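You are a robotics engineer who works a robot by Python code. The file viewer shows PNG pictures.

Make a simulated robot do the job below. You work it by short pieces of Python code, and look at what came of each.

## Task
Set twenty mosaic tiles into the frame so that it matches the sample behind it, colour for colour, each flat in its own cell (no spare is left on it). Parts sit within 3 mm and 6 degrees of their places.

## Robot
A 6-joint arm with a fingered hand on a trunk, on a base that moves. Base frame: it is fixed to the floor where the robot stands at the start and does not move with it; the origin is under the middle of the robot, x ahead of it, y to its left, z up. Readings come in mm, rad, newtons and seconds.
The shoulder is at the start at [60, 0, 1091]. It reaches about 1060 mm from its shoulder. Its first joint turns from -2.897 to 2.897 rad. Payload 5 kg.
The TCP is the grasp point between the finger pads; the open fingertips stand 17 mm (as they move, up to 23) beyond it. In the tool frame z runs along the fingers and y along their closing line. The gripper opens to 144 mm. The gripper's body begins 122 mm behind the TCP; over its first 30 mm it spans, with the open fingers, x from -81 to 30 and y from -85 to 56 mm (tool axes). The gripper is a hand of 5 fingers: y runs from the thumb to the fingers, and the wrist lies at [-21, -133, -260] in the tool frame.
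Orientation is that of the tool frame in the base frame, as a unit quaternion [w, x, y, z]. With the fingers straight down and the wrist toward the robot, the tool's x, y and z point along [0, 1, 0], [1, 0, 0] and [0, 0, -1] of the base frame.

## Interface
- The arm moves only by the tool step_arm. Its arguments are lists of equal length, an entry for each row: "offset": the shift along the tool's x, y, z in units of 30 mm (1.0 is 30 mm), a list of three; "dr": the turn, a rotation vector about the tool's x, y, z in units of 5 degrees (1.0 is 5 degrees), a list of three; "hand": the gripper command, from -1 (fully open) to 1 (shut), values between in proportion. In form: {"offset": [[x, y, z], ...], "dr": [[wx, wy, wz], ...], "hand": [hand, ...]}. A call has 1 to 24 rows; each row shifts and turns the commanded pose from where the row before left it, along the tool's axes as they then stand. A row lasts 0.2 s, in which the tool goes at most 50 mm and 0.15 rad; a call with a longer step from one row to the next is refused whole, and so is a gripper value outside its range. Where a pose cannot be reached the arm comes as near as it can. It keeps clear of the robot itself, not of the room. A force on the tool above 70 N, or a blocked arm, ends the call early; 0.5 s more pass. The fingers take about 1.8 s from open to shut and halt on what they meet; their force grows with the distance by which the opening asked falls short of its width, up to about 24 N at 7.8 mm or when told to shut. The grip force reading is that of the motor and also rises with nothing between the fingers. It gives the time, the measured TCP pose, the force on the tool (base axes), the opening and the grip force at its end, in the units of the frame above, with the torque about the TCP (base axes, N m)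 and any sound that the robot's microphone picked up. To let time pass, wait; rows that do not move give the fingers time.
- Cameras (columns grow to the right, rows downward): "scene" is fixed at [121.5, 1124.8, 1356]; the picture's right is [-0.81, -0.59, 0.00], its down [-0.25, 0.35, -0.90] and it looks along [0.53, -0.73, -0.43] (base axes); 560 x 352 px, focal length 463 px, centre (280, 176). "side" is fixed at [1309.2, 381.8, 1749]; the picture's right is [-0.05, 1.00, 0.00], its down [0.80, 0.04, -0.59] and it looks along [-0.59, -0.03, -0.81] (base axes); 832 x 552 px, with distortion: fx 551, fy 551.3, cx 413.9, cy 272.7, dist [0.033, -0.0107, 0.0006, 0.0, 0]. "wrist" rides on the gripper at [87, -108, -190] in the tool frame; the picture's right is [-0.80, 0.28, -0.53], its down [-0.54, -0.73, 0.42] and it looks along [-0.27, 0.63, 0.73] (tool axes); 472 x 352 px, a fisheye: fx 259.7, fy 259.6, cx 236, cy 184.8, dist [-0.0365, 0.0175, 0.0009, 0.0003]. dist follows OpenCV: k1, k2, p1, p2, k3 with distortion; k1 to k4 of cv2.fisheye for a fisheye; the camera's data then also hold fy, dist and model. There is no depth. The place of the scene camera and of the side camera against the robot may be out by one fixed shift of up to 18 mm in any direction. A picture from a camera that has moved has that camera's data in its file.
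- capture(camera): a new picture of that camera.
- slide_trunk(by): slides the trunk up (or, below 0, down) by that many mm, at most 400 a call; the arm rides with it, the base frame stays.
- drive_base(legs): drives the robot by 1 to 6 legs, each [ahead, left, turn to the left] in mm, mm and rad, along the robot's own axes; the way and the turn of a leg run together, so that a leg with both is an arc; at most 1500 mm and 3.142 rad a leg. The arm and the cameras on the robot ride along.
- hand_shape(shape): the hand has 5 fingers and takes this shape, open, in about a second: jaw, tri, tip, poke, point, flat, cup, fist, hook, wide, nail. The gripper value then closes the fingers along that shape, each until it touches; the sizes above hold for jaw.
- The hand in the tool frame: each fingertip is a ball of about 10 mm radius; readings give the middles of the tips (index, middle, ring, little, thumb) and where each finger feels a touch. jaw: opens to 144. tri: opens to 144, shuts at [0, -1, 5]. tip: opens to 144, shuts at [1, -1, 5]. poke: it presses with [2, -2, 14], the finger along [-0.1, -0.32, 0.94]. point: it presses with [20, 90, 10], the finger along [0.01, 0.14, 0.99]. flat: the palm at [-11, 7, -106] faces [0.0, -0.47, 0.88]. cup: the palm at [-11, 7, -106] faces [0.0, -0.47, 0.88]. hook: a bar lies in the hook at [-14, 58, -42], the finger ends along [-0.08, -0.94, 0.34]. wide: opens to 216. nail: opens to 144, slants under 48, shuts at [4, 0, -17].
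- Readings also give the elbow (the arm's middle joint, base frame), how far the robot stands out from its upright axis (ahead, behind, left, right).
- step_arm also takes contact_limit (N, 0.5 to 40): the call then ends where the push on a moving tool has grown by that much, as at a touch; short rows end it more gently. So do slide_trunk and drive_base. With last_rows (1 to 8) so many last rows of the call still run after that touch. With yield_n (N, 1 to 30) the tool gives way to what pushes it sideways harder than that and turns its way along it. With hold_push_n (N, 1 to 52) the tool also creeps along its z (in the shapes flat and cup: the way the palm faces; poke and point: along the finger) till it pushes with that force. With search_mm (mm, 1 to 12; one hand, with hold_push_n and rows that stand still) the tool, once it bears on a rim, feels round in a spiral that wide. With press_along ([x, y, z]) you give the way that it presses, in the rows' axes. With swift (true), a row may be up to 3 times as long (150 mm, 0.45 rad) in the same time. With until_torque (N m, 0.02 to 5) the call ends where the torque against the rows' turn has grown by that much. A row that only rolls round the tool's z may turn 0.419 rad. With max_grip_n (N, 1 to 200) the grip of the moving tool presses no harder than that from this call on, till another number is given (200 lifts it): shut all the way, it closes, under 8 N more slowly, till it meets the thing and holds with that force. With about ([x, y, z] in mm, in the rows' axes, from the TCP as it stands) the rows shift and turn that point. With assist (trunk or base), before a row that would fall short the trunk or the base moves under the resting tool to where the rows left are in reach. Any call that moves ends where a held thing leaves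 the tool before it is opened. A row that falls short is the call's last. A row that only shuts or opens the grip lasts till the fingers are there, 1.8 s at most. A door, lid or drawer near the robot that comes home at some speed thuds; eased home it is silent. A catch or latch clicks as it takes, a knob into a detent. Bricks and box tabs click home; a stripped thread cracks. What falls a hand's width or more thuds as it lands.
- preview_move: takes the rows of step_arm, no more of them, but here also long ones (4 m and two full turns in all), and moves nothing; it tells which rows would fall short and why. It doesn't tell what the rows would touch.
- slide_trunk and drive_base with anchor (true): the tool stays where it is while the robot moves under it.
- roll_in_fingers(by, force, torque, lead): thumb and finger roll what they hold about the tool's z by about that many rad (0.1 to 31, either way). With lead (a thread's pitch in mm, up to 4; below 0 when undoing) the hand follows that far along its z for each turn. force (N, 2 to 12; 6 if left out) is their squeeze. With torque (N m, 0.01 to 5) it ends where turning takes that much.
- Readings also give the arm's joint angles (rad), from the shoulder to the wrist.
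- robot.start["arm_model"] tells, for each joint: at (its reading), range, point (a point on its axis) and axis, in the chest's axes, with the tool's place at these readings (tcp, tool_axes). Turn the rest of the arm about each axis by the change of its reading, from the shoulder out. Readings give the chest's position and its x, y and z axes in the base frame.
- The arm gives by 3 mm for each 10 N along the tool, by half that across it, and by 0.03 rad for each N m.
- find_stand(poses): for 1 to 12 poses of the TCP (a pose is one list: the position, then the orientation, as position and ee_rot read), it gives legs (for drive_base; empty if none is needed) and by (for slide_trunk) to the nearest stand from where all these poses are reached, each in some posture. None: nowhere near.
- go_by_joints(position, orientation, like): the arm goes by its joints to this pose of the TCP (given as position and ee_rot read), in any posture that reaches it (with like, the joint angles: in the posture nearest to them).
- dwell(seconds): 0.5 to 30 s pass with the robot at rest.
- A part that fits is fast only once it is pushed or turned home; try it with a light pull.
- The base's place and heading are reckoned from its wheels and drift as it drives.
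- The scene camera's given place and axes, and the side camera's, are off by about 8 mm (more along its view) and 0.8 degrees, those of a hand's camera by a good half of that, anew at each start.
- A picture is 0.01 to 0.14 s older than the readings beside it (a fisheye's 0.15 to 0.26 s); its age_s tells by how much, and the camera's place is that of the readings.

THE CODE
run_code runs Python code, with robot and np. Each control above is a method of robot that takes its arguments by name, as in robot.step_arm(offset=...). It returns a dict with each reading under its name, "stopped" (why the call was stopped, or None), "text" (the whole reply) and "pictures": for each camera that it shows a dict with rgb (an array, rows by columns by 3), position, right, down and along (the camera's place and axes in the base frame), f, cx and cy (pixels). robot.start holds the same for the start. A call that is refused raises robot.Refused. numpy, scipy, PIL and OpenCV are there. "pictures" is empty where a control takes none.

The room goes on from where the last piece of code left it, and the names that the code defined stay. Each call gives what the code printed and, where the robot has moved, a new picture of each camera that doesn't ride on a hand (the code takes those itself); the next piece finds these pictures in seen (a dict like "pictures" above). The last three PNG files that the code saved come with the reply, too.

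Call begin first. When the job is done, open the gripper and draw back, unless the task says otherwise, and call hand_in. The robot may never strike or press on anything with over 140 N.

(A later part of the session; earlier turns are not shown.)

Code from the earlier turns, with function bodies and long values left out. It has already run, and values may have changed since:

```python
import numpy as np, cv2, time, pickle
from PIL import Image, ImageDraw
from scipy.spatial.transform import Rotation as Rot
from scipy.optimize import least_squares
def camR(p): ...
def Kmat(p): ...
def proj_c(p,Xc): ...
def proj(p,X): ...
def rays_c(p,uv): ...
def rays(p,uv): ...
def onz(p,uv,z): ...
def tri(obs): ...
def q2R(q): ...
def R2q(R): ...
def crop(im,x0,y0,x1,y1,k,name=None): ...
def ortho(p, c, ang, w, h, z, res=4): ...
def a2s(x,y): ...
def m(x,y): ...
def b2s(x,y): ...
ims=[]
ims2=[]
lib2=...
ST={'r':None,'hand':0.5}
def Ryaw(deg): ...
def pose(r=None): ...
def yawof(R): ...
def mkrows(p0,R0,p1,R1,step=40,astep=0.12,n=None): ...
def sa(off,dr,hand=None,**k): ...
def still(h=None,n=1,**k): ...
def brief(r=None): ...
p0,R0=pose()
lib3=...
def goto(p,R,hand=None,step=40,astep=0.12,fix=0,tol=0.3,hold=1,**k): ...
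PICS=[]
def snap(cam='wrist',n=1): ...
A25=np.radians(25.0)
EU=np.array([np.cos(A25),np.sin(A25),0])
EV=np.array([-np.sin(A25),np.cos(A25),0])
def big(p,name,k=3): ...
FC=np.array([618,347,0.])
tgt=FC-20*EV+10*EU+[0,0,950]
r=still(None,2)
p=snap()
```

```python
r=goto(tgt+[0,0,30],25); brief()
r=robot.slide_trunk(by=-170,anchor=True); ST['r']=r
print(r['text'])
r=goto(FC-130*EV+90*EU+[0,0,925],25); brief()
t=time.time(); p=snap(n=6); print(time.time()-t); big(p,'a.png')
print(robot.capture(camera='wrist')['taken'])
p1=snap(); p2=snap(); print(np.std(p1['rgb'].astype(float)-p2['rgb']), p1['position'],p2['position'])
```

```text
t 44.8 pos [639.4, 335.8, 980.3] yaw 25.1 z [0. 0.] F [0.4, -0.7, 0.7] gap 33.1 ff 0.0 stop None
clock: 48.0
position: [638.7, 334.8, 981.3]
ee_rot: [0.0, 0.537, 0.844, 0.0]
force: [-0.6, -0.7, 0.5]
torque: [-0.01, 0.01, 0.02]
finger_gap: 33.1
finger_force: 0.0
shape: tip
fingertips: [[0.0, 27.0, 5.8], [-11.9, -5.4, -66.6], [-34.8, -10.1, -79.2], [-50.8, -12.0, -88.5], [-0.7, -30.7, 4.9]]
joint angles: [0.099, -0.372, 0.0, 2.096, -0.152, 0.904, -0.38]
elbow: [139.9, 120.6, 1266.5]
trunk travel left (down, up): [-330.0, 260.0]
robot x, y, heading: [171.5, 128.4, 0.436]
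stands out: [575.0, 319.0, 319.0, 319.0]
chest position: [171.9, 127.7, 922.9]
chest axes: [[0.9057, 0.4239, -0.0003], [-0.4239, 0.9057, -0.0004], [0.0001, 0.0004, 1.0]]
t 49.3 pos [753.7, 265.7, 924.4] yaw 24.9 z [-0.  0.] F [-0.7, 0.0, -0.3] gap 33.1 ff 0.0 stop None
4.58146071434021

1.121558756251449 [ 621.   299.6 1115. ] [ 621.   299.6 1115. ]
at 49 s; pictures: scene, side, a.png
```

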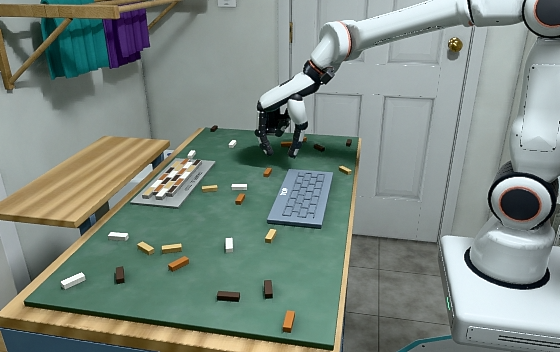

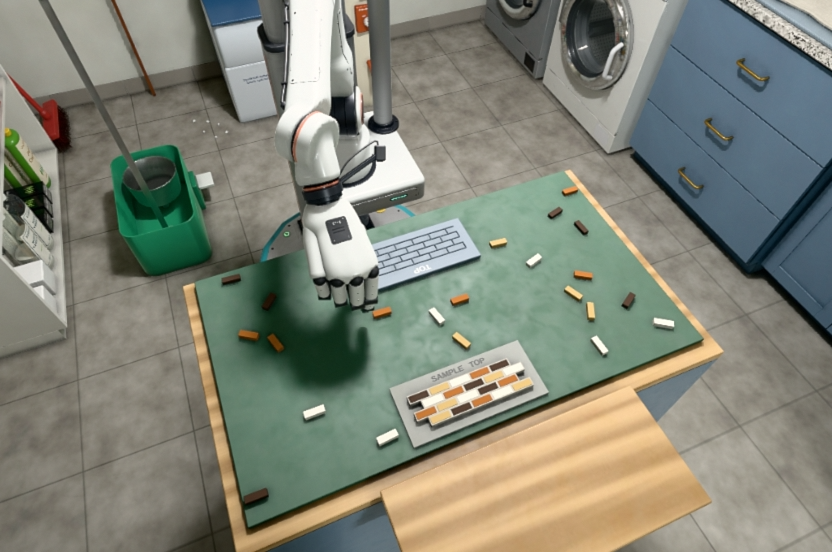

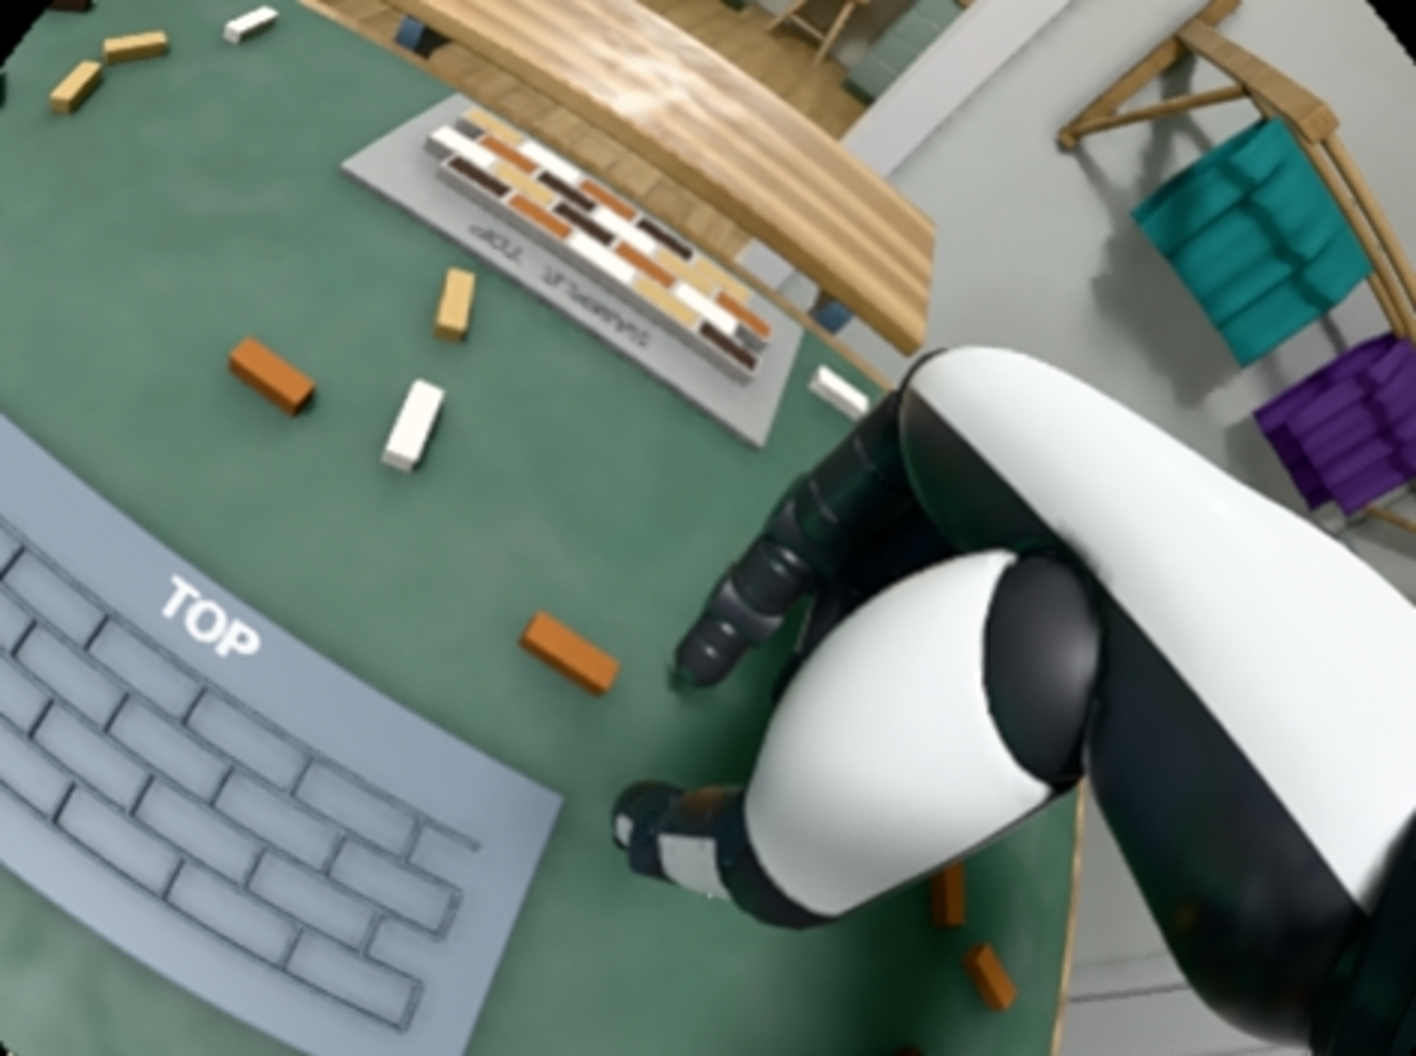

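```python
r=goto(FC-60*EV+30*EU+[0,0,930],25); brief()
p0,R0=pose()
cum=np.zeros(3); TEST=[]
for d in [(0,0,0),(1,0,0),(1,0,0),(1,0,0),(-1,0,0),(-1,0,0),(-1,0,0),(0,1,0),(0,1,0),(0,1,0),(0,-1,0),(0,-1,0),(0,-1,0),(0,0,2),(0,0,2),(0,0,-2),(0,0,-2),(10,0,0),(-10,0,0),(0,10,0),(0,-10,0),(0,0,-10),(0,0,10)]:
    cum+=d
    r=sa([list(np.array(d)/30),[0,0,0]],[[0,0,0]]*2)
    p,R=pose(); im=snap(); TEST.append((cum.copy(),im))
    print(cum, R0.T@(p-p0), 'cam',R0.T@(im['position']-TEST[0][1]['position']), 1000*Rot.from_matrix(camR(im)@camR(TEST[0][1]).T).as_rotvec(), R.T@(im['position']-p), r['joint angles'],r['chest position'])
big(TEST[0][1],'a.png')
```

```text
t 50.4 pos [668.9, 305.0, 930.1] yaw 24.9 z [ 0.01 -0.  ] F [0.5, 0.4, -0.1] gap 33.1 ff 0.0 stop None
[0. 0. 0.] [-0.   0.  -0.2] cam [0. 0. 0.] [0. 0. 0.] [  87.76 -105.87 -190.48] [0.209, -0.29, 0.0, 2.155, 0.007, 0.754, -0.522] [172.0, 127.7, 922.8]
[1. 0. 0.] [0.2  2.41 0.01] cam [ 0.03 -0.54 -0.3 ] [-2.5   1.04 -1.05] [  87.57 -108.82 -190.98] [0.206, -0.29, 0.0, 2.155, 0.003, 0.752, -0.517] [172.0, 127.7, 922.8]
[2. 0. 0.] [ 3.21  1.39 -0.81] cam [ 1.1  -0.48 -0.51] [-1.03  0.92 -1.23] [  85.64 -107.73 -190.37] [0.202, -0.29, 0.0, 2.155, -0.002, 0.752, -0.51] [171.9, 127.7, 922.8]
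[3. 0. 0.] [ 3.65  4.01 -0.11] cam [3.04 1.52 0.09] [-1.25 -1.68 -1.9 ] [  87.14 -108.35 -190.48] [0.197, -0.286, 0.0, 2.154, -0.005, 0.75, -0.501] [172.0, 127.7, 922.8]
[2. 0. 0.] [ 2.87  3.32 -0.1 ] cam [ 2.86  0.01 -1.41] [-0.68  0.12 -0.79] [  87.74 -109.18 -191.98] [0.201, -0.288, 0.0, 2.154, -0.002, 0.752, -0.508] [171.9, 127.7, 922.8]
[1. 0. 0.] [ 2.15  3.2  -0.  ] cam [1.47 2.77 0.9 ] [-0.46  0.63 -0.02] [  87.08 -106.29 -189.78] [0.202, -0.286, 0.0, 2.152, 0.0, 0.752, -0.511] [172.0, 127.7, 922.8]
[0. 0. 0.] [ 2.4   2.44 -0.3 ] cam [ 0.18 -0.37  1.3 ] [-0.19 -1.05 -0.75] [  85.53 -108.66 -189.07] [0.206, -0.286, 0.0, 2.154, 0.005, 0.752, -0.518] [172.0, 127.7, 922.8]
[0. 1. 0.] [ 0.55  3.79 -0.89] cam [-0.81  2.93 -0.49] [-0.52  1.13 -2.68] [  86.39 -106.72 -190.27] [0.208, -0.283, 0.0, 2.149, 0.003, 0.754, -0.518] [172.0, 127.7, 922.8]
[0. 2. 0.] [0.33 5.22 0.82] cam [-0.16  3.9  -0.59] [0.21 0.63 0.41] [  87.26 -107.2  -192.08] [0.204, -0.278, 0.0, 2.147, 0.003, 0.75, -0.515] [172.0, 127.8, 922.8]
[0. 3. 0.] [0.61 5.57 1.21] cam [ 0.16  4.16 -0.19] [0.51 0.76 0.24] [  87.31 -107.29 -192.08] [0.204, -0.278, 0.0, 2.147, 0.003, 0.749, -0.513] [172.0, 127.7, 922.8]
[0. 2. 0.] [1.32 5.24 0.91] cam [1.17 3.19 0.3 ] [-0.76 -0.41 -1.74] [  87.6  -107.92 -191.28] [0.204, -0.281, 0.0, 2.149, 0.003, 0.75, -0.513] [171.9, 127.7, 922.8]
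[0. 1. 0.] [1.05 3.91 0.31] cam [ 1.11  1.18 -0.5 ] [-0.48  0.01 -1.06] [  87.8  -108.6  -191.48] [0.204, -0.283, 0.0, 2.149, 0.002, 0.752, -0.513] [171.9, 127.7, 922.8]
[0. 0. 0.] [ 1.96  2.9  -1.1 ] cam [ 0.65  0.74 -0.2 ] [-1.03 -0.07 -0.22] [  86.44 -108.02 -189.77] [0.204, -0.286, 0.0, 2.152, 0.002, 0.754, -0.513] [171.9, 127.7, 922.8]
[0. 0. 2.] [1.15 2.29 1.1 ] cam [1.14 1.84 3.  ] [-0.93  1.51  0.53] [  87.75 -106.31 -188.78] [0.204, -0.284, 0.0, 2.155, 0.003, 0.745, -0.513] [172.0, 127.7, 922.8]
[0. 0. 4.] [1.21 2.41 4.1 ] cam [-0.93  1.09  3.71] [-3.16  0.39 -0.81] [  85.61 -107.19 -191.07] [0.206, -0.283, 0.0, 2.161, 0.009, 0.74, -0.515] [171.9, 127.7, 922.8]
[0. 0. 2.] [-1.52  3.04  1.42] cam [-0.83  0.15  2.6 ] [-1.53 -1.58 -0.21] [  88.63 -108.43 -189.57] [0.209, -0.284, 0.0, 2.155, 0.009, 0.747, -0.52] [171.9, 127.7, 922.8]
[0. 0. 0.] [-0.23  2.87  0.41] cam [-1.21  1.65 -0.29] [ 0.3  -0.43 -1.24] [  86.78 -107.09 -191.38] [0.208, -0.284, 0.0, 2.152, 0.005, 0.75, -0.518] [172.0, 127.7, 922.8]
[10.  0.  0.] [11.14  3.08  0.05] cam [9.98 1.54 1.55] [-2.33  2.5  -0.32] [  86.59 -107.4  -189.17] [0.176, -0.288, 0.0, 2.155, -0.024, 0.745, -0.466] [172.0, 127.7, 922.8]
[0. 0. 0.] [ 1.05  2.48 -1.4 ] cam [-0.3   1.84  0.81] [-0.41  1.65  0.33] [  86.92 -106.38 -188.3 ] [0.208, -0.284, 0.0, 2.152, 0.007, 0.752, -0.52] [172.0, 127.7, 922.8]
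[ 0. 10.  0.] [ 0.34 13.28  0.04] cam [-0.16 11.73 -0.56] [-0.03 -1.47  1.8 ] [  87.26 -107.42 -191.28] [0.199, -0.257, 0.0, 2.128, 0.002, 0.745, -0.506] [172.0, 127.7, 922.8]
[0. 0. 0.] [ 1.26  3.45 -0.3 ] cam [-0.01  0.98  1.6 ] [-0.53 -1.85 -1.  ] [  86.68 -108.01 -188.86] [0.206, -0.288, 0.0, 2.155, 0.005, 0.75, -0.517] [172.0, 127.7, 922.8]
[  0.   0. -10.] [  0.93   1.93 -12.2 ] cam [ -0.81  -1.2  -10.9 ] [-0.79 -1.13 -1.09] [  86.21 -108.67 -189.46] [0.206, -0.295, 0.0, 2.133, -0.012, 0.784, -0.515] [172.0, 127.7, 922.8]
[0. 0. 0.] [ 0.27  1.56 -0.3 ] cam [-1.67  1.22 -1.59] [-0.12 -0.6  -0.86] [  85.82 -106.21 -191.97] [0.208, -0.286, 0.0, 2.152, 0.005, 0.754, -0.52] [171.9, 127.7, 922.8]
at 65 s; pictures: scene, side, a.png
```

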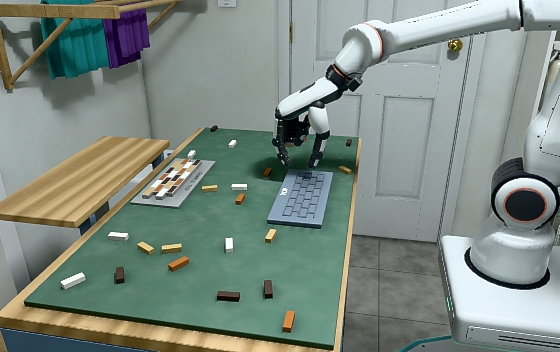

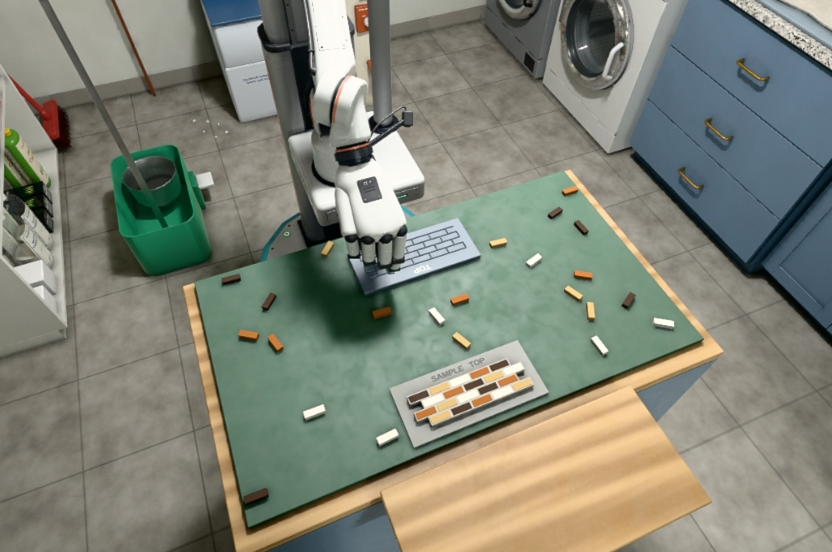

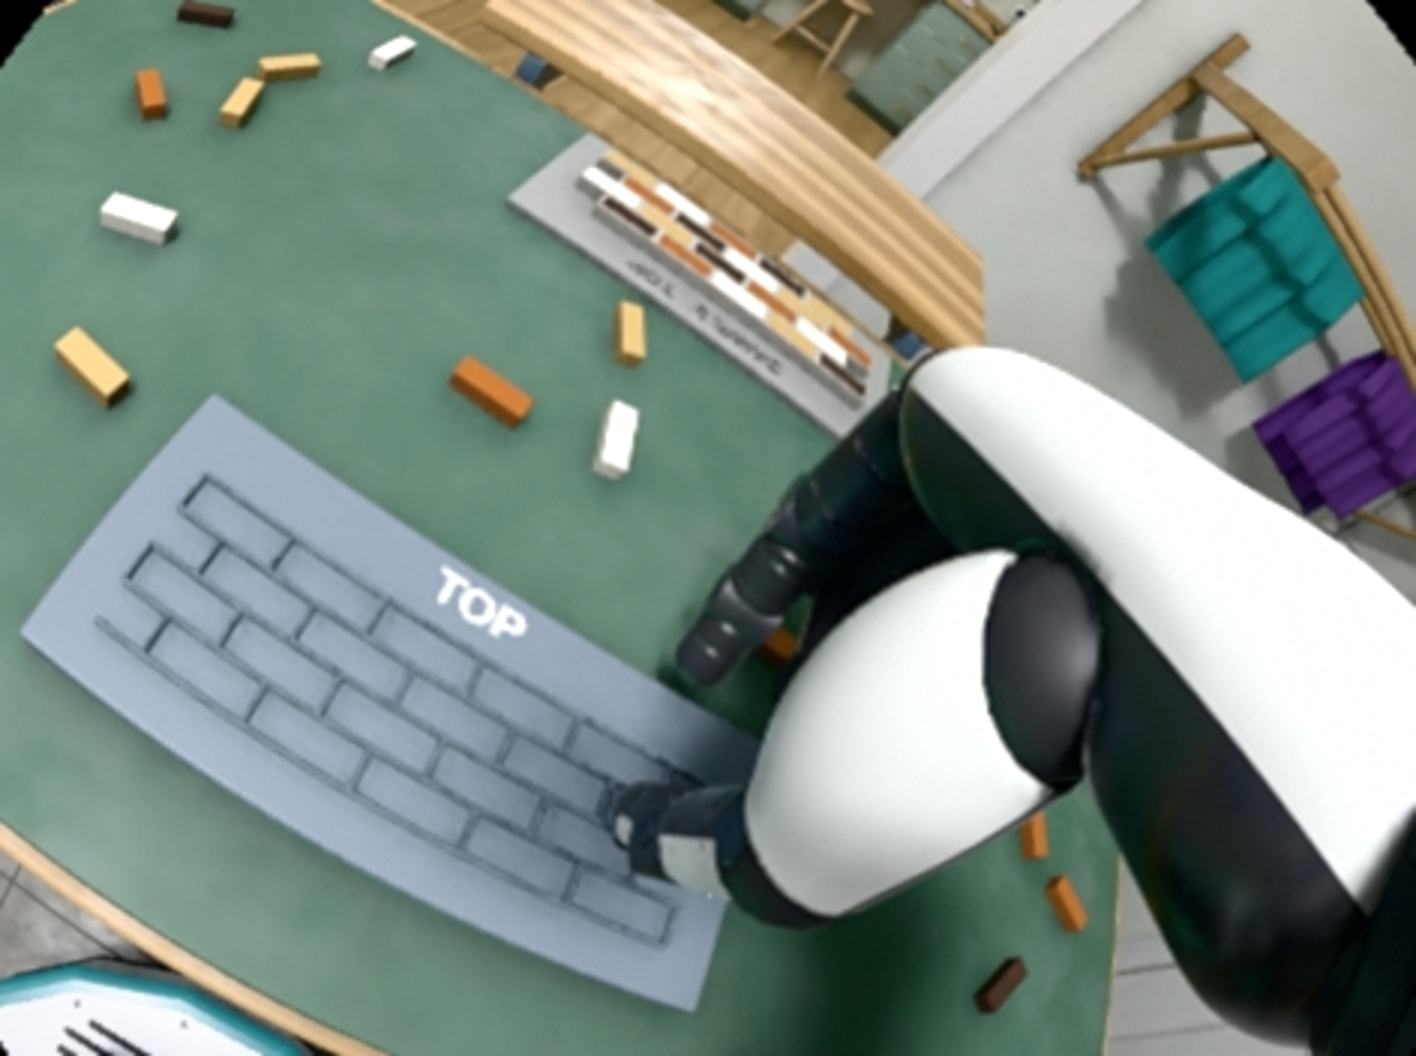

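```python
lib4 = r'''
# dead reckoning of the commanded pose, gently corrected by readings
def est_reset(n=1):
    p,R=pose(); ST['p']=p; ST['R']=R; ST['n']=n
def sa(off,dr,hand=None,**k):
    if hand is None: hand=ST['hand']
    hs=list(hand) if hasattr(hand,'__len__') else [hand]*len(off)
    off=[[float(x) for x in o] for o in off]; dr=[[float(x) for x in o] for o in dr]
    r=robot.step_arm(offset=off,dr=dr,hand=[float(h) for h in hs],**k); ST['r']=r; ST['hand']=hs[-1]
    p,R=ST['p'].copy(),ST['R'].copy(); moved=0
    for o,d in zip(off,dr):
        p=p+R@np.array(o)*30; R=R@Rot.from_rotvec(np.radians(5)*np.array(d)).as_matrix(); moved+=np.abs(o).sum()+np.abs(d).sum()
    pm,Rm=pose(r)
    ST['dev']=pm-p
    if r['stopped'] or 'hold_push_n' in k or np.linalg.norm(pm-p)>4.5:
        ST['p']=pm; ST['n']=1
        ST['R']=R if Rot.from_matrix(R.T@Rm).magnitude()<0.012 else Rm
    elif moved>0:
        ST['n']=min(ST['n']+1,10); g=1/ST['n']
        ST['p']=p+g*(pm-p); ST['R']=R@Rot.from_rotvec(0.12*Rot.from_matrix(R.T@Rm).as_rotvec()).as_matrix()
    return r
def goto(p,R,hand=None,step=40,astep=0.12,hold=1,**k):
    if np.isscalar(R): R=Ryaw(R)
    p=np.array(p,float)
    off,dr=mkrows(ST['p'],ST['R'],p,R,step,astep)
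    off+= [[0,0,0]]*hold; dr+=[[0,0,0]]*hold
    for i in range(0,len(off),24):
        r=sa(off[i:i+24],dr[i:i+24],hand,**k)
        if r['stopped']: print('STOP',r['stopped']); return r
    if np.linalg.norm(ST['dev'])>4.5: print('DEV',ST['dev'])
    return r
def rel(d,dyaw=0,hand=None,**k):
    return goto(ST['p']+np.array(d,float),Rot.from_euler('z',dyaw,degrees=True).as_matrix()@ST['R'],hand,**k)
def snap(cam='wrist',n=1):
    acc=None
    for i in range(n):
        r=robot.capture(camera=cam); p=dict(r['pictures'][cam])
        acc=p['rgb'].astype(np.float32) if acc is None else acc+p['rgb']
    p['rgb']=np.clip(acc/n+0.5,0,255).astype(np.uint8)
    rr=ST['r']
    p['tcp']=np.array(rr['position'],float); p['q']=rr['ee_rot']; p['joints']=rr.get('joint angles'); p['tips']=rr.get('fingertips'); p['gap']=rr.get('finger_gap')
    p['cp']=ST['p'].copy(); p['cR']=ST['R'].copy(); p['chest']=rr.get('chest position')
    p['id']=len(PICS); p['cam']=cam
    PICS.append(p); return p
'''
open('lib4.py','w').write(lib4); exec(lib4)
ST['p']=np.mean([im['tcp']-R0@c for c,im in TEST],0); ST['R']=Rot.from_matrix([q2R(im['q']) for c,im in TEST]).mean().as_matrix(); ST['n']=10
print(ST['p'],ST['R'])
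CAL=[]
def view(u,v,z,yaw,hold=2):
    r=goto(FC+u*EU+v*EV+[0,0,z],yaw,hold=hold); p=snap(); 
    print(p['id'],ST['dev'],r['joint angles'],r['chest position'][2]); return p
for a in [(30,-60,930,25),(80,-90,960,25),(120,-60,1000,25),(40,-100,1000,25),(0,-100,940,-5),(-20,-110,950,-35),(-60,-100,960,-65),(-70,-30,940,-65),(-90,-60,1000,-65),(-60,0,950,-95),(0,-50,1000,-20),(80,-20,950,55),(100,0,950,85),(90,30,950,115),(130,60,1000,115),(80,60,950,135),(80,-40,1000,70),(30,-60,950,25)]:
    CAL.append(view(*a))
def sheet(ps,name,cols=4,k=1):
    ims=[p['rgb'] if isinstance(p,dict) else np.array(p) for p in ps]
    while len(ims)%cols: ims.append(np.zeros_like(ims[0]))
    I=Image.fromarray(np.vstack([np.hstack(ims[i:i+cols]) for i in range(0,len(ims),cols)]))
    if k!=1: I=I.resize((int(I.size[0]*k),int(I.size[1]*k)),Image.BICUBIC)
    I.save(name)
sheet(CAL,'a.png')
```

```text
[670.99 306.78 930.34] [[-0.42  0.91  0.  ]
 [ 0.91  0.42 -0.  ]
 [-0.   -0.   -1.  ]]
27 [-0.25 -1.3   0.6 ] [0.218, -0.288, 0.0, 2.152, 0.021, 0.759, -0.55] 922.8
28 [1.06 0.16 1.7 ] [0.26, -0.136, 0.0, 1.937, 0.016, 0.846, -0.614] 922.8
29 [0.69 0.66 2.7 ] [0.166, -0.056, 0.0, 1.758, -0.112, 0.942, -0.483] 922.8
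30 [-0.31 -0.67  1.1 ] [0.321, -0.26, 0.0, 1.96, 0.007, 0.97, -0.698] 922.8
31 [-1.76  0.73 -1.  ] [0.131, -0.382, 0.0, 2.208, -0.579, 0.859, 0.363] 922.8
32 [ 0.84 -0.75  1.6 ] [-0.009, -0.332, 0.0, 2.142, -0.991, 1.257, 0.958] 922.8
33 [-0.28  0.09 -1.2 ] [-0.12, -0.257, 0.0, 2.056, -1.19, 1.756, 1.265] 922.8
34 [-2.54  1.17  2.5 ] [-0.326, -0.229, 0.0, 2.077, -1.208, 1.869, 1.401] 922.8
35 [-2.09  2.31  2.7 ] [-0.255, -0.328, 0.0, 2.012, -1.281, 1.993, 1.185] 922.8
36 [-0.12 -0.24 -3.2 ] [-0.305, 0.0, 0.0, 1.833, -1.236, 2.251, 1.604] 922.8
37 [-0.33 -0.88  1.  ] [-0.11, -0.349, 0.0, 2.037, -0.915, 1.271, 0.719] 922.8
38 [ 1.54  0.22 -1.2 ] [0.23, -0.059, 0.0, 1.892, 0.283, 1.04, -1.3] 922.8
39 [ 0.67 -1.16 -1.4 ] [0.239, 0.155, 0.0, 1.648, 0.257, 1.435, -1.904] 922.8
40 [ 0.01  0.48 -1.3 ] [0.171, 0.314, 0.0, 1.442, 0.049, 1.85, -2.405] 922.3
41 [ 1.54 -0.92  0.3 ] [0.112, 0.426, 0.0, 1.157, -0.019, 1.997, -2.327] 922.3
42 [-0.15  0.51  0.1 ] [0.086, 0.387, 0.0, 1.339, -0.124, 2.091, -2.73] 922.3
43 [-0.51  0.24 -1.3 ] [0.312, 0.024, 0.0, 1.679, 0.218, 1.403, -1.66] 922.3
44 [ 3.05 -0.3   0.9 ] [0.215, -0.298, 0.0, 2.112, -0.01, 0.812, -0.538] 921.8
at 92 s; pictures: scene, side, a.png
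```

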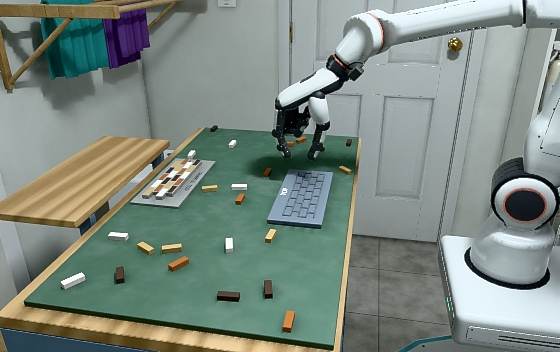

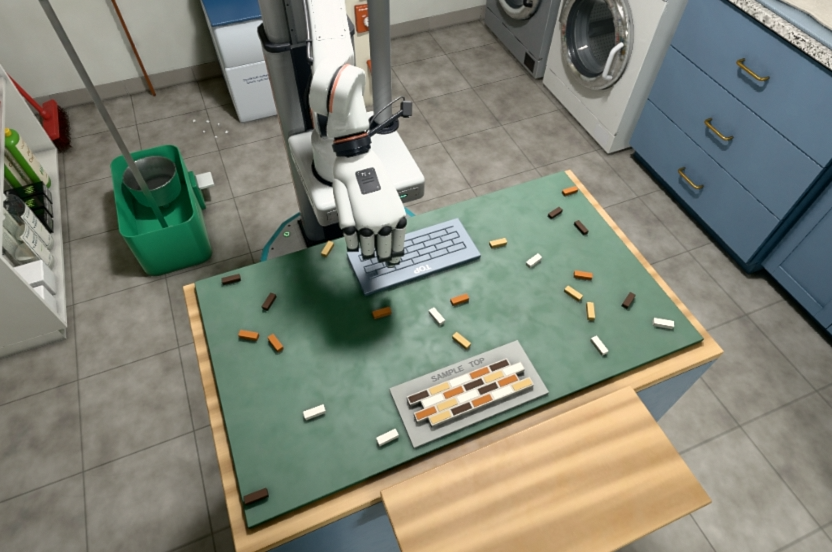

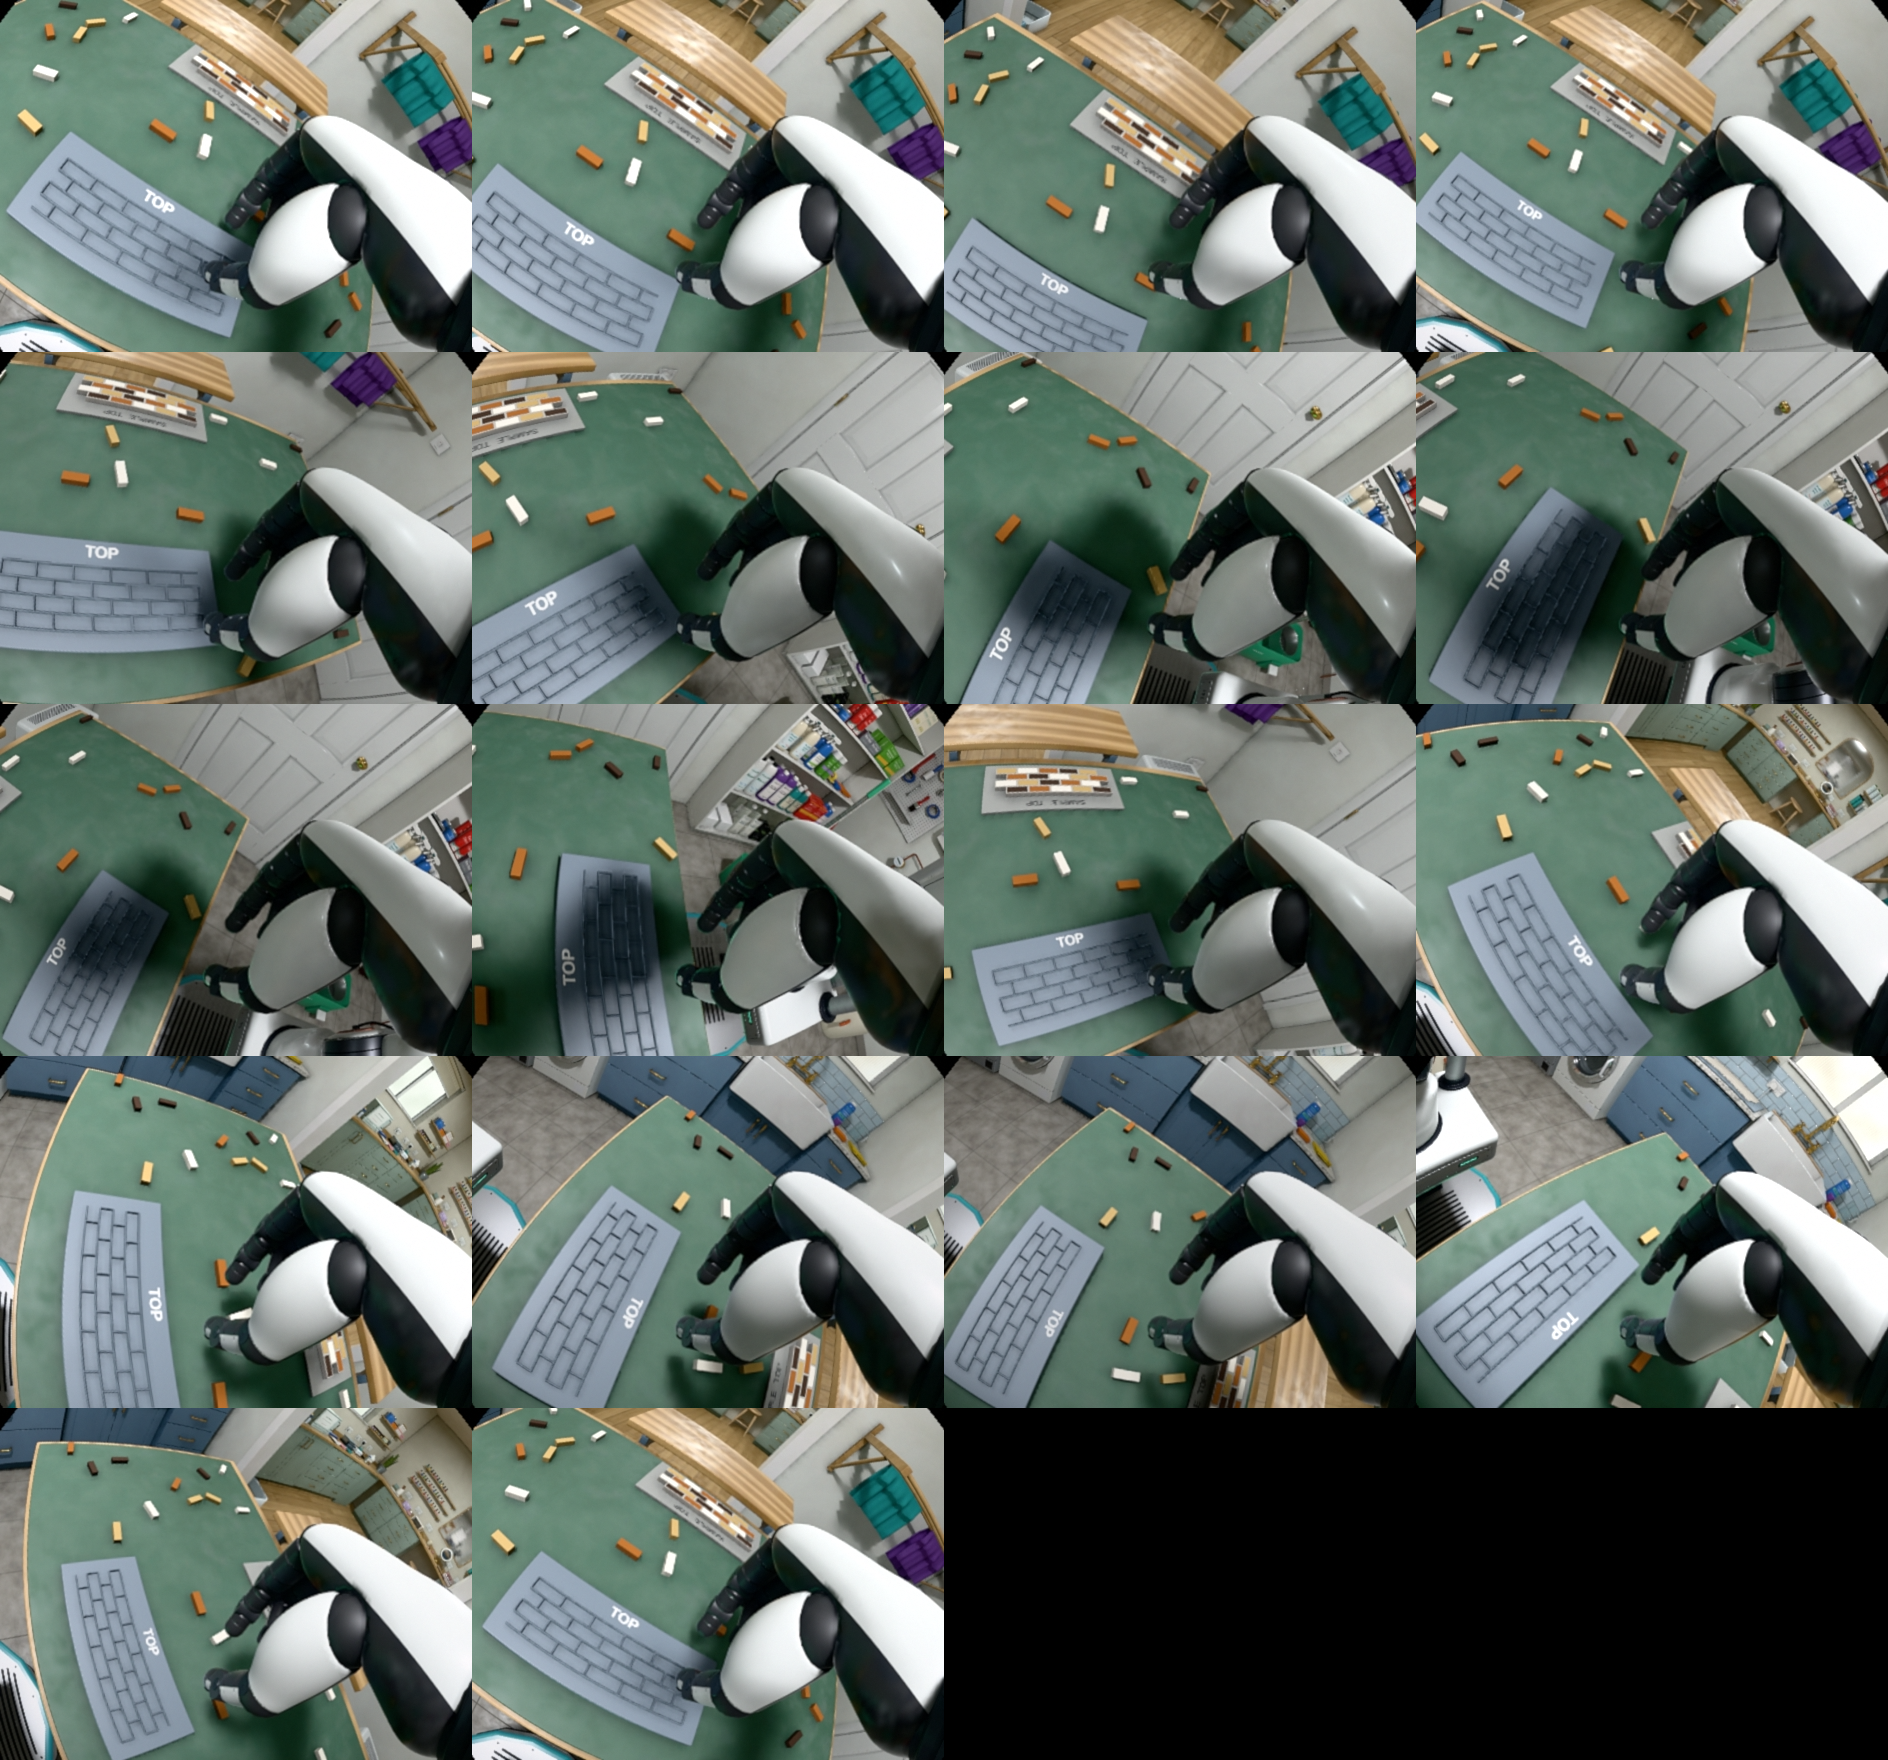

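```python
lib5 = r'''
from scipy.ndimage import map_coordinates, gaussian_filter1d
def samp(img,uv,order=1):
    sh=uv.shape[:-1]; u=uv.reshape(-1,2)
    if img.ndim==2: return map_coordinates(img,[u[:,1],u[:,0]],order=order,mode='nearest').reshape(sh)
    return np.stack([map_coordinates(img[...,c],[u[:,1],u[:,0]],order=order,mode='nearest') for c in range(img.shape[2])],-1).reshape(sh+(img.shape[2],))
def T_(R,t):
    T=np.eye(4); T[:3,:3]=R; T[:3,3]=t; return T
def v2T(v): return T_(Rot.from_rotvec(v[3:6]).as_matrix(),v[:3])
def T2v(T): return np.r_[T[:3,3],Rot.from_matrix(T[:3,:3]).as_rotvec()]
def inv(T): return T_(T[:3,:3].T,-T[:3,:3].T@T[:3,3])
def ap(T,X): return np.asarray(X,float)@T[:3,:3].T+T[:3,3]
def Tz(x,y,z,deg): return T_(Rot.from_euler('z',deg,degrees=True).as_matrix(),[x,y,z])
def Tcam_given(p): return T_(camR(p),p['position'])
def board_pts(L,W,step=2.5):
    # unit coords a (in -1..1), direction, outward normal
    P=[];D=[];N=[];E=[]
    for k,(sx,sy) in enumerate([(0,1),(0,-1),(1,0),(-1,0)]):
        ln=L if sx==0 else W
        for t in np.arange(-ln/2+4,ln/2-3.9,step):
            P.append((2*t/L,sy) if sx==0 else (sx,2*t/W)); D.append((1,0,0) if sx==0 else (0,1,0)); N.append((sx,sy,0)); E.append(k)
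    return np.array(P,float),np.array(D,float),np.array(N,float),np.array(E)
def bX(P,L,W): return np.c_[P[:,0]*L/2,P[:,1]*W/2,np.zeros(len(P))]
def board_edges(p,Tcb,L,W,rng=3,ch='B',allow=None):
    img=p['rgb'].astype(np.float32)
    P,D,N,E=board_pts(L,W); X=bX(P,L,W)
    u=proj_c(p,ap(Tcb,X)); t=proj_c(p,ap(Tcb,X+D*0.5))-u; t/=np.linalg.norm(t,axis=1,keepdims=True)
    n=np.c_[t[:,1],-t[:,0]]; o=proj_c(p,ap(Tcb,X+N*0.5))-u; n*=np.sign((n*o).sum(1))[:,None]
    s=np.arange(-rng-4,rng+4.01,0.25)
    prof=sum(samp(img,u[:,None]+n[:,None]*s[None,:,None]+t[:,None]*k) for k in (-1,0,1))/3
    R_,G_,B_=prof[...,0],prof[...,1],prof[...,2]
    isb=(B_>G_*1.04)&(B_>R_*1.14)&(B_>35); isg=(G_>B_*1.04)&(G_>R_*1.12)
    y=B_ if ch=='B' else 0.299*R_+0.587*G_+0.114*B_
    g=-gaussian_filter1d(y,2.0,axis=1,order=1)*4
    H,Wd=img.shape[:2]; out=[]
    for i in range(len(P)):
        ok=np.zeros(len(s),bool)
        ok[16:-16]=isb[i,4:-28]&isb[i,0:-32]&(isg[i,32:]|((B_[i,26:-6]<0.5*B_[i,4:-28])&(G_[i,32:]>0.95*B_[i,32:])&(G_[i,32:]>1.2*R_[i,32:])))
        if not ok.any(): continue
        gg=np.where(ok,g[i],-1); j=gg.argmax()
        if gg[j]<5 or g[i,j-1]>g[i,j] or g[i,j+1]>g[i,j]: continue
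        d=s[j]+0.25*0.5*(g[i,j-1]-g[i,j+1])/(g[i,j-1]-2*g[i,j]+g[i,j+1]-1e-9)
        q=u[i]+n[i]*d
        if 5<q[0]<Wd-6 and 5<q[1]<H-6: out.append((i,q[0],q[1],n[i,0],n[i,1],gg[j]))
    o=np.array(out).reshape(-1,6); ii=o[:,0].astype(int)
    return dict(P=P[ii],q=o[:,1:3],n=o[:,3:5],g=o[:,5],E=E[ii])
def bres(p,Tcb,e,L,W): return ((proj_c(p,ap(Tcb,bX(e['P'],L,W)))-e['q'])*e['n']).sum(1)
def fit_board(p,Tcb,L,W,rngs=(14,6,2,2),ch='B',prior=(30,0.1)):
    T0=Tcb.copy(); v=np.zeros(6)
    for rng in rngs:
        e=board_edges(p,T0@v2T(v),L,W,rng,ch)
        f=lambda v: np.r_[bres(p,T0@v2T(v),e,L,W),0.15*v[:3]/prior[0],0.15*v[3:]/prior[1]]
        v=least_squares(f,v,loss='soft_l1',f_scale=0.3,x_scale=[1,1,1,.01,.01,.01]).x
    T=T0@v2T(v); return T,e,bres(p,T,e,L,W)
'''
open('lib5.py','w').write(lib5); exec(lib5)
L,W=247.5,107.6
TB=Tz(618,347,875,-65)
FB=[]
for p in CAL:
    T,e,res=fit_board(p,inv(Tcam_given(p))@TB,L,W,rngs=(20,10,4,2,2))
    FB.append((T,e)); Tb=Tcam_given(p)@T
    print(p['id'],np.bincount(e['E'],minlength=4),'rms %.2f'%res.std(),Tb[:3,3],Rot.from_matrix(Tb[:3,:3]).as_euler('zyx',degrees=True))
p=CAL[0];T,e=FB[0]
I=Image.fromarray(p['rgb']).resize((1416,1056),Image.BICUBIC); d=ImageDraw.Draw(I)
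for q in e['q']: d.ellipse([(q[0]+.5)*3-1,(q[1]+.5)*3-1,(q[0]+.5)*3+1,(q[1]+.5)*3+1],fill=(255,0,0))
I.save('a.png')
print(p['rgb'][160:176,118]); print(p['rgb'][268:284,85])
```

```text
27 [86 96 18 40] rms 0.11 [616.32 357.   885.57] [-63.87  -0.78   0.32]
28 [89 52 30 13] rms 0.19 [615.85 360.6  886.89] [-64.47  -0.27  -0.32]
29 [91 26 13 19] rms 0.08 [619.85 359.55 887.31] [-64.04   1.35   1.19]
30 [82 89 40 31] rms 0.14 [617.4  358.58 885.79] [-64.48  -0.83   0.38]
31 [87 82 27  0] rms 0.10 [617.31 363.31 887.98] [-64.19   0.59  -0.27]
32 [76 49 36  0] rms 0.09 [623.2  364.72 886.94] [-64.54   0.36  -0.06]
33 [75 51 40  0] rms 0.12 [626.4  365.38 887.3 ] [-64.12   0.01  -0.55]
34 [96 78 25 10] rms 0.18 [623.34 365.85 885.96] [-64.25   1.4   -0.1 ]
35 [89 76 40  8] rms 0.16 [625.59 365.8  886.33] [-64.36   0.03  -0.28]
36 [78 79 40  0] rms 0.16 [628.26 364.78 887.63] [-64.23  -0.55   0.04]
37 [88 85 29 40] rms 0.27 [619.17 363.82 886.74] [-64.17  -0.87   1.36]
38 [89 71  8 40] rms 0.14 [616.95 357.57 886.66] [-64.06  -0.87   0.27]
39 [84 87  0 40] rms 0.09 [620.55 351.81 886.62] [-64.08   0.33  -0.27]
40 [87 96 22 40] rms 0.09 [623.41 349.96 885.89] [-64.17   0.29  -0.69]
41 [88 83 20 40] rms 0.08 [621.05 351.87 886.73] [-64.11   0.41  -0.98]
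42 [88 91 27 40] rms 0.08 [624.81 350.88 886.62] [-63.86   0.42  -1.1 ]
43 [82 94 28 40] rms 0.08 [618.11 354.53 885.7 ] [-64.56  -0.44  -0.37]
44 [84 96 21 40] rms 0.11 [616.99 358.81 885.9 ] [-64.25  -0.87   0.25]
[[104 139 120]
 [105 138 121]
 [102 133 120]
 [109 136 130]
 [126 149 151]
 [149 169 178]
 [161 179 193]
 [161 179 196]
 [161 178 196]
 [162 178 196]
 [160 177 195]
 [160 177 194]
 [160 176 193]
 [161 177 194]
 [161 178 194]
 [161 178 194]]
[[163 181 194]
 [133 154 162]
 [100 124 126]
 [ 90 116 111]
 [ 92 118 109]
 [ 95 121 110]
 [ 96 121 110]
 [ 99 124 112]
 [100 125 113]
 [103 129 116]
 [105 131 118]
 [106 133 120]
 [105 133 120]
 [104 132 120]
 [101 131 117]
 [102 133 119]]
at 92 s; pictures: a.png
```

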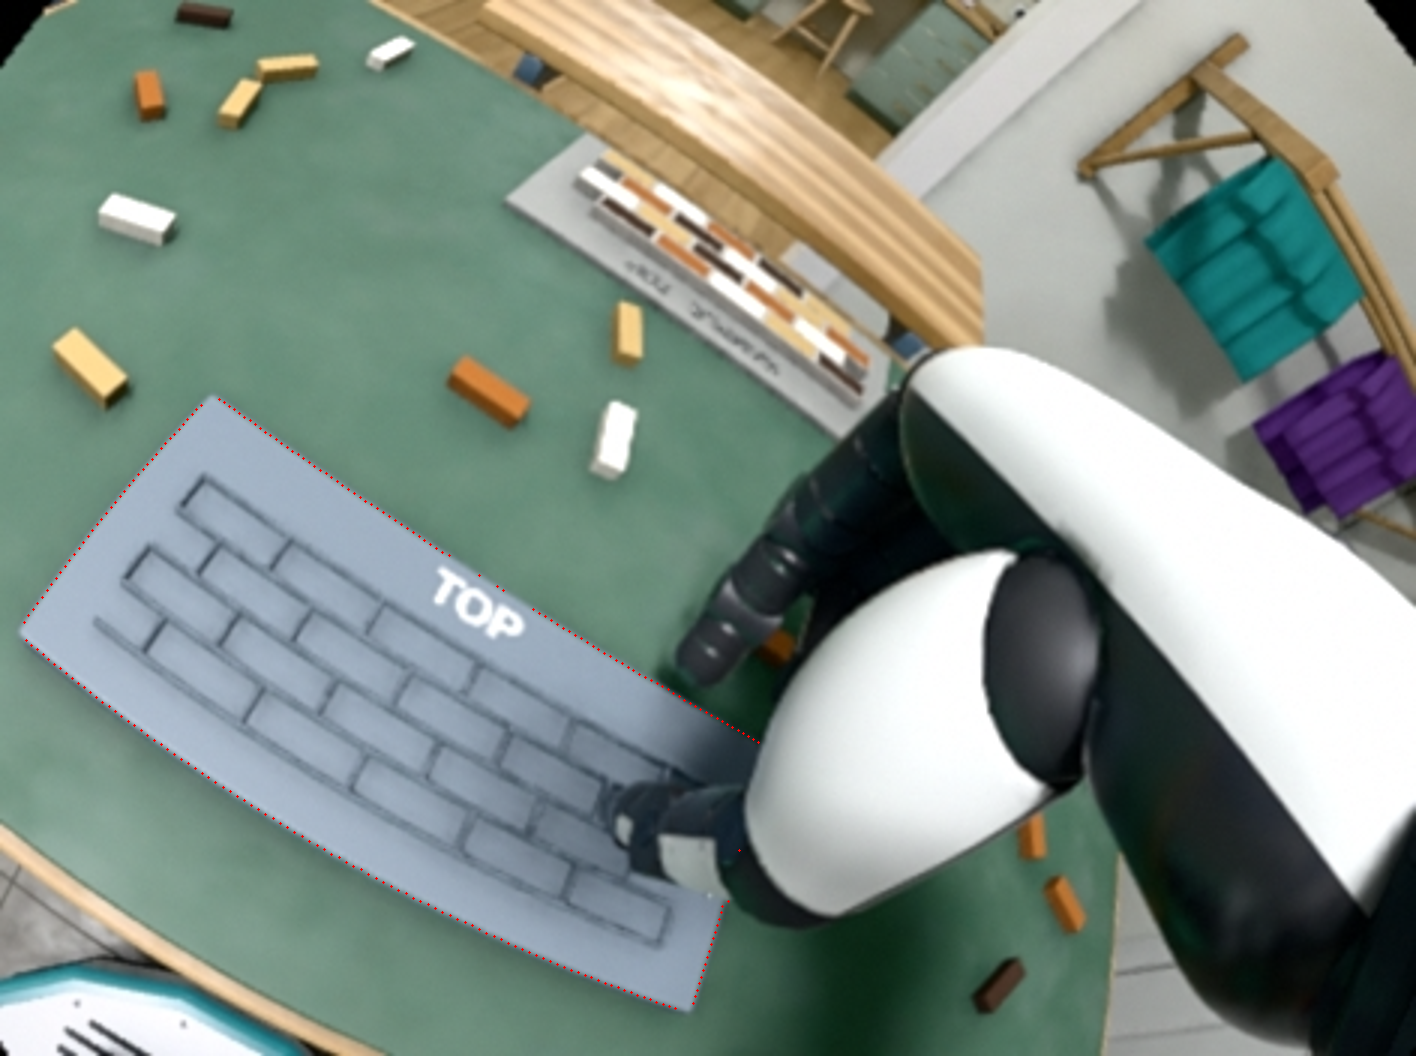

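```python
ALLW=[p for p in PICS if p['cam']=='wrist']
# nominal (given) camera in tool
HEg=T_(Rot.from_matrix([q2R(p['q']).T@camR(p) for p in ALLW]).mean().as_matrix(),np.mean([q2R(p['q']).T@(p['position']-p['tcp']) for p in ALLW],0))
print(HEg)
print('rot scatter mrad',1000*np.std([Rot.from_matrix(HEg[:3,:3].T@q2R(p['q']).T@camR(p)).as_rotvec() for p in ALLW],0))
print('pos scatter',np.std([q2R(p['q']).T@(p['position']-p['tcp']) for p in ALLW],0))
def Ttool_meas(p):
    A=Tcam_given(p)@inv(HEg); Rq=q2R(p['q'])
    R=Rot.from_matrix([A[:3,:3],Rq]).mean().as_matrix()
    t=0.5*(p['tcp']+p['position']-R@HEg[:3,3])
    return T_(R,t)
from scipy.sparse import lil_matrix
def BA(ps,es,HE0,TB0,L0,W0,freeK=False):
    Tm=[Ttool_meas(p) for p in ps]; n=len(ps)
    def unpack(x): return HE0@v2T(x[:6]),TB0@v2T(x[6:12]),L0+x[12],W0+x[13]
    def f(x):
        HE,TB,L,W=unpack(x); out=[]
        for i,p in enumerate(ps):
            v=x[17+6*i:23+6*i]
            pp=dict(p); pp['f']=p['f']+x[14]; pp['fy']=p['fy']+x[14]; pp['cx']=p['cx']+x[15]; pp['cy']=p['cy']+x[16]
            out.append(bres(pp,inv(Tm[i]@v2T(v)@HE)@TB,es[i],L,W)/0.3); out.append(v[:3]/0.6); out.append(v[3:]/0.001)
        out.append(x[14:17]/(2 if freeK else 1e-3))
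        return np.concatenate(out)
    sol=least_squares(f,np.zeros(17+6*n),loss='soft_l1',f_scale=1.5,x_scale=np.r_[[1,1,1,.005,.005,.005]*2,1,1,1,1,1,[1,1,1,.005,.005,.005]*n],max_nfev=40)
    return sol,unpack(sol.x)
es=[e for T,e in FB]
for fk in (True,False):
    sol,(HE,TB,L,W)=BA(CAL,es,HEg,Tz(620,358,886,-64.2),247.5,107.6,fk)
    print(sol.cost,sol.x[:3],np.degrees(sol.x[3:6]),sol.x[14:17]); print(TB[:3,3],Rot.from_matrix(TB[:3,:3]).as_euler('zyx',degrees=True),L,W)
    V=sol.x[17:].reshape(-1,6); print(V.std(0)*[1,1,1,1e3,1e3,1e3])
    print('sd',np.sqrt(np.diag(np.linalg.inv(sol.jac.T@sol.jac)))[:17])
print(V*[1,1,1,1e3,1e3,1e3]); print(HE)
```

```text
[[  -0.8    -0.54   -0.27   86.98]
 [   0.28   -0.73    0.63 -107.63]
 [  -0.53    0.42    0.73 -190.52]
 [   0.      0.      0.      1.  ]]
rot scatter mrad [1.62 1.29 1.48]
pos scatter [0.85 0.96 0.98]
324.09052923825135 [10.93 -5.91 -4.72] [ 0.12  0.22 -0.44] [-0.11  1.53  0.64]
[623.46 357.98 894.92] [-63.78   0.02  -0.16] 249.83602696022427 109.26215263060868
[0.55 0.66 0.46 1.43 0.57 2.88]
sd [20.45 16.26 28.06  0.    0.    0.    0.21  0.22 38.19  0.    0.    0.01  1.09  0.48  0.51  0.56  0.32]
334.9152489169708 [ 8.71 -5.11 -2.76] [ 0.19 -0.01 -0.44] [-0.  0.  0.]
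[623.47 357.93 892.09] [-63.78  -0.01  -0.13] 249.70444060959312 109.1857705729228
[0.55 0.66 0.48 1.34 0.64 2.86]
sd [20.54 16.34 28.21  0.    0.    0.    0.21  0.22 38.35  0.    0.    0.01  1.08  0.48  0.    0.    0.  ]
[[ 1.07  0.79  0.17  2.04  0.55  5.25]
 [ 0.08  0.72  0.18 -0.11 -0.04 -2.76]
 [ 0.57 -0.85  0.76 -0.28 -0.86 -0.99]
 [-0.01 -0.17 -0.13 -0.1  -0.41 -3.56]
 [-0.66  0.23  0.11 -0.21 -0.1   0.3 ]
 [ 0.32 -0.8   0.15 -0.34  0.14 -5.61]
 [-0.71 -0.36 -0.03  0.77  0.15  1.49]
 [ 1.17  1.53 -0.4  -4.87  1.14 -0.68]
 [-0.3   0.64 -0.13  0.68  0.19  0.23]
 [-0.    0.3   0.6  -0.43 -0.29  0.22]
 [ 0.23  0.2   0.41 -0.19 -1.01  0.18]
 [-0.42 -0.97  0.84  0.09  0.89  2.86]
 [ 0.   -0.27 -0.52 -0.25 -0.02  0.96]
 [-0.18  0.42 -0.64  1.   -0.58  0.3 ]
 [-0.5  -0.33 -0.63 -0.04  0.45  0.11]
 [-0.64  0.44  0.43 -0.91 -0.84  6.25]
 [-0.18 -0.57 -0.82 -0.21 -0.36 -3.99]
 [ 0.76 -0.66 -0.35  1.1   1.21 -0.43]]
[[  -0.79   -0.55   -0.26   83.55]
 [   0.29   -0.72    0.63 -103.18]
 [  -0.54    0.42    0.73 -199.35]
 [   0.      0.      0.      1.  ]]
at 92 s; pictures: none, as the robot has not moved
```

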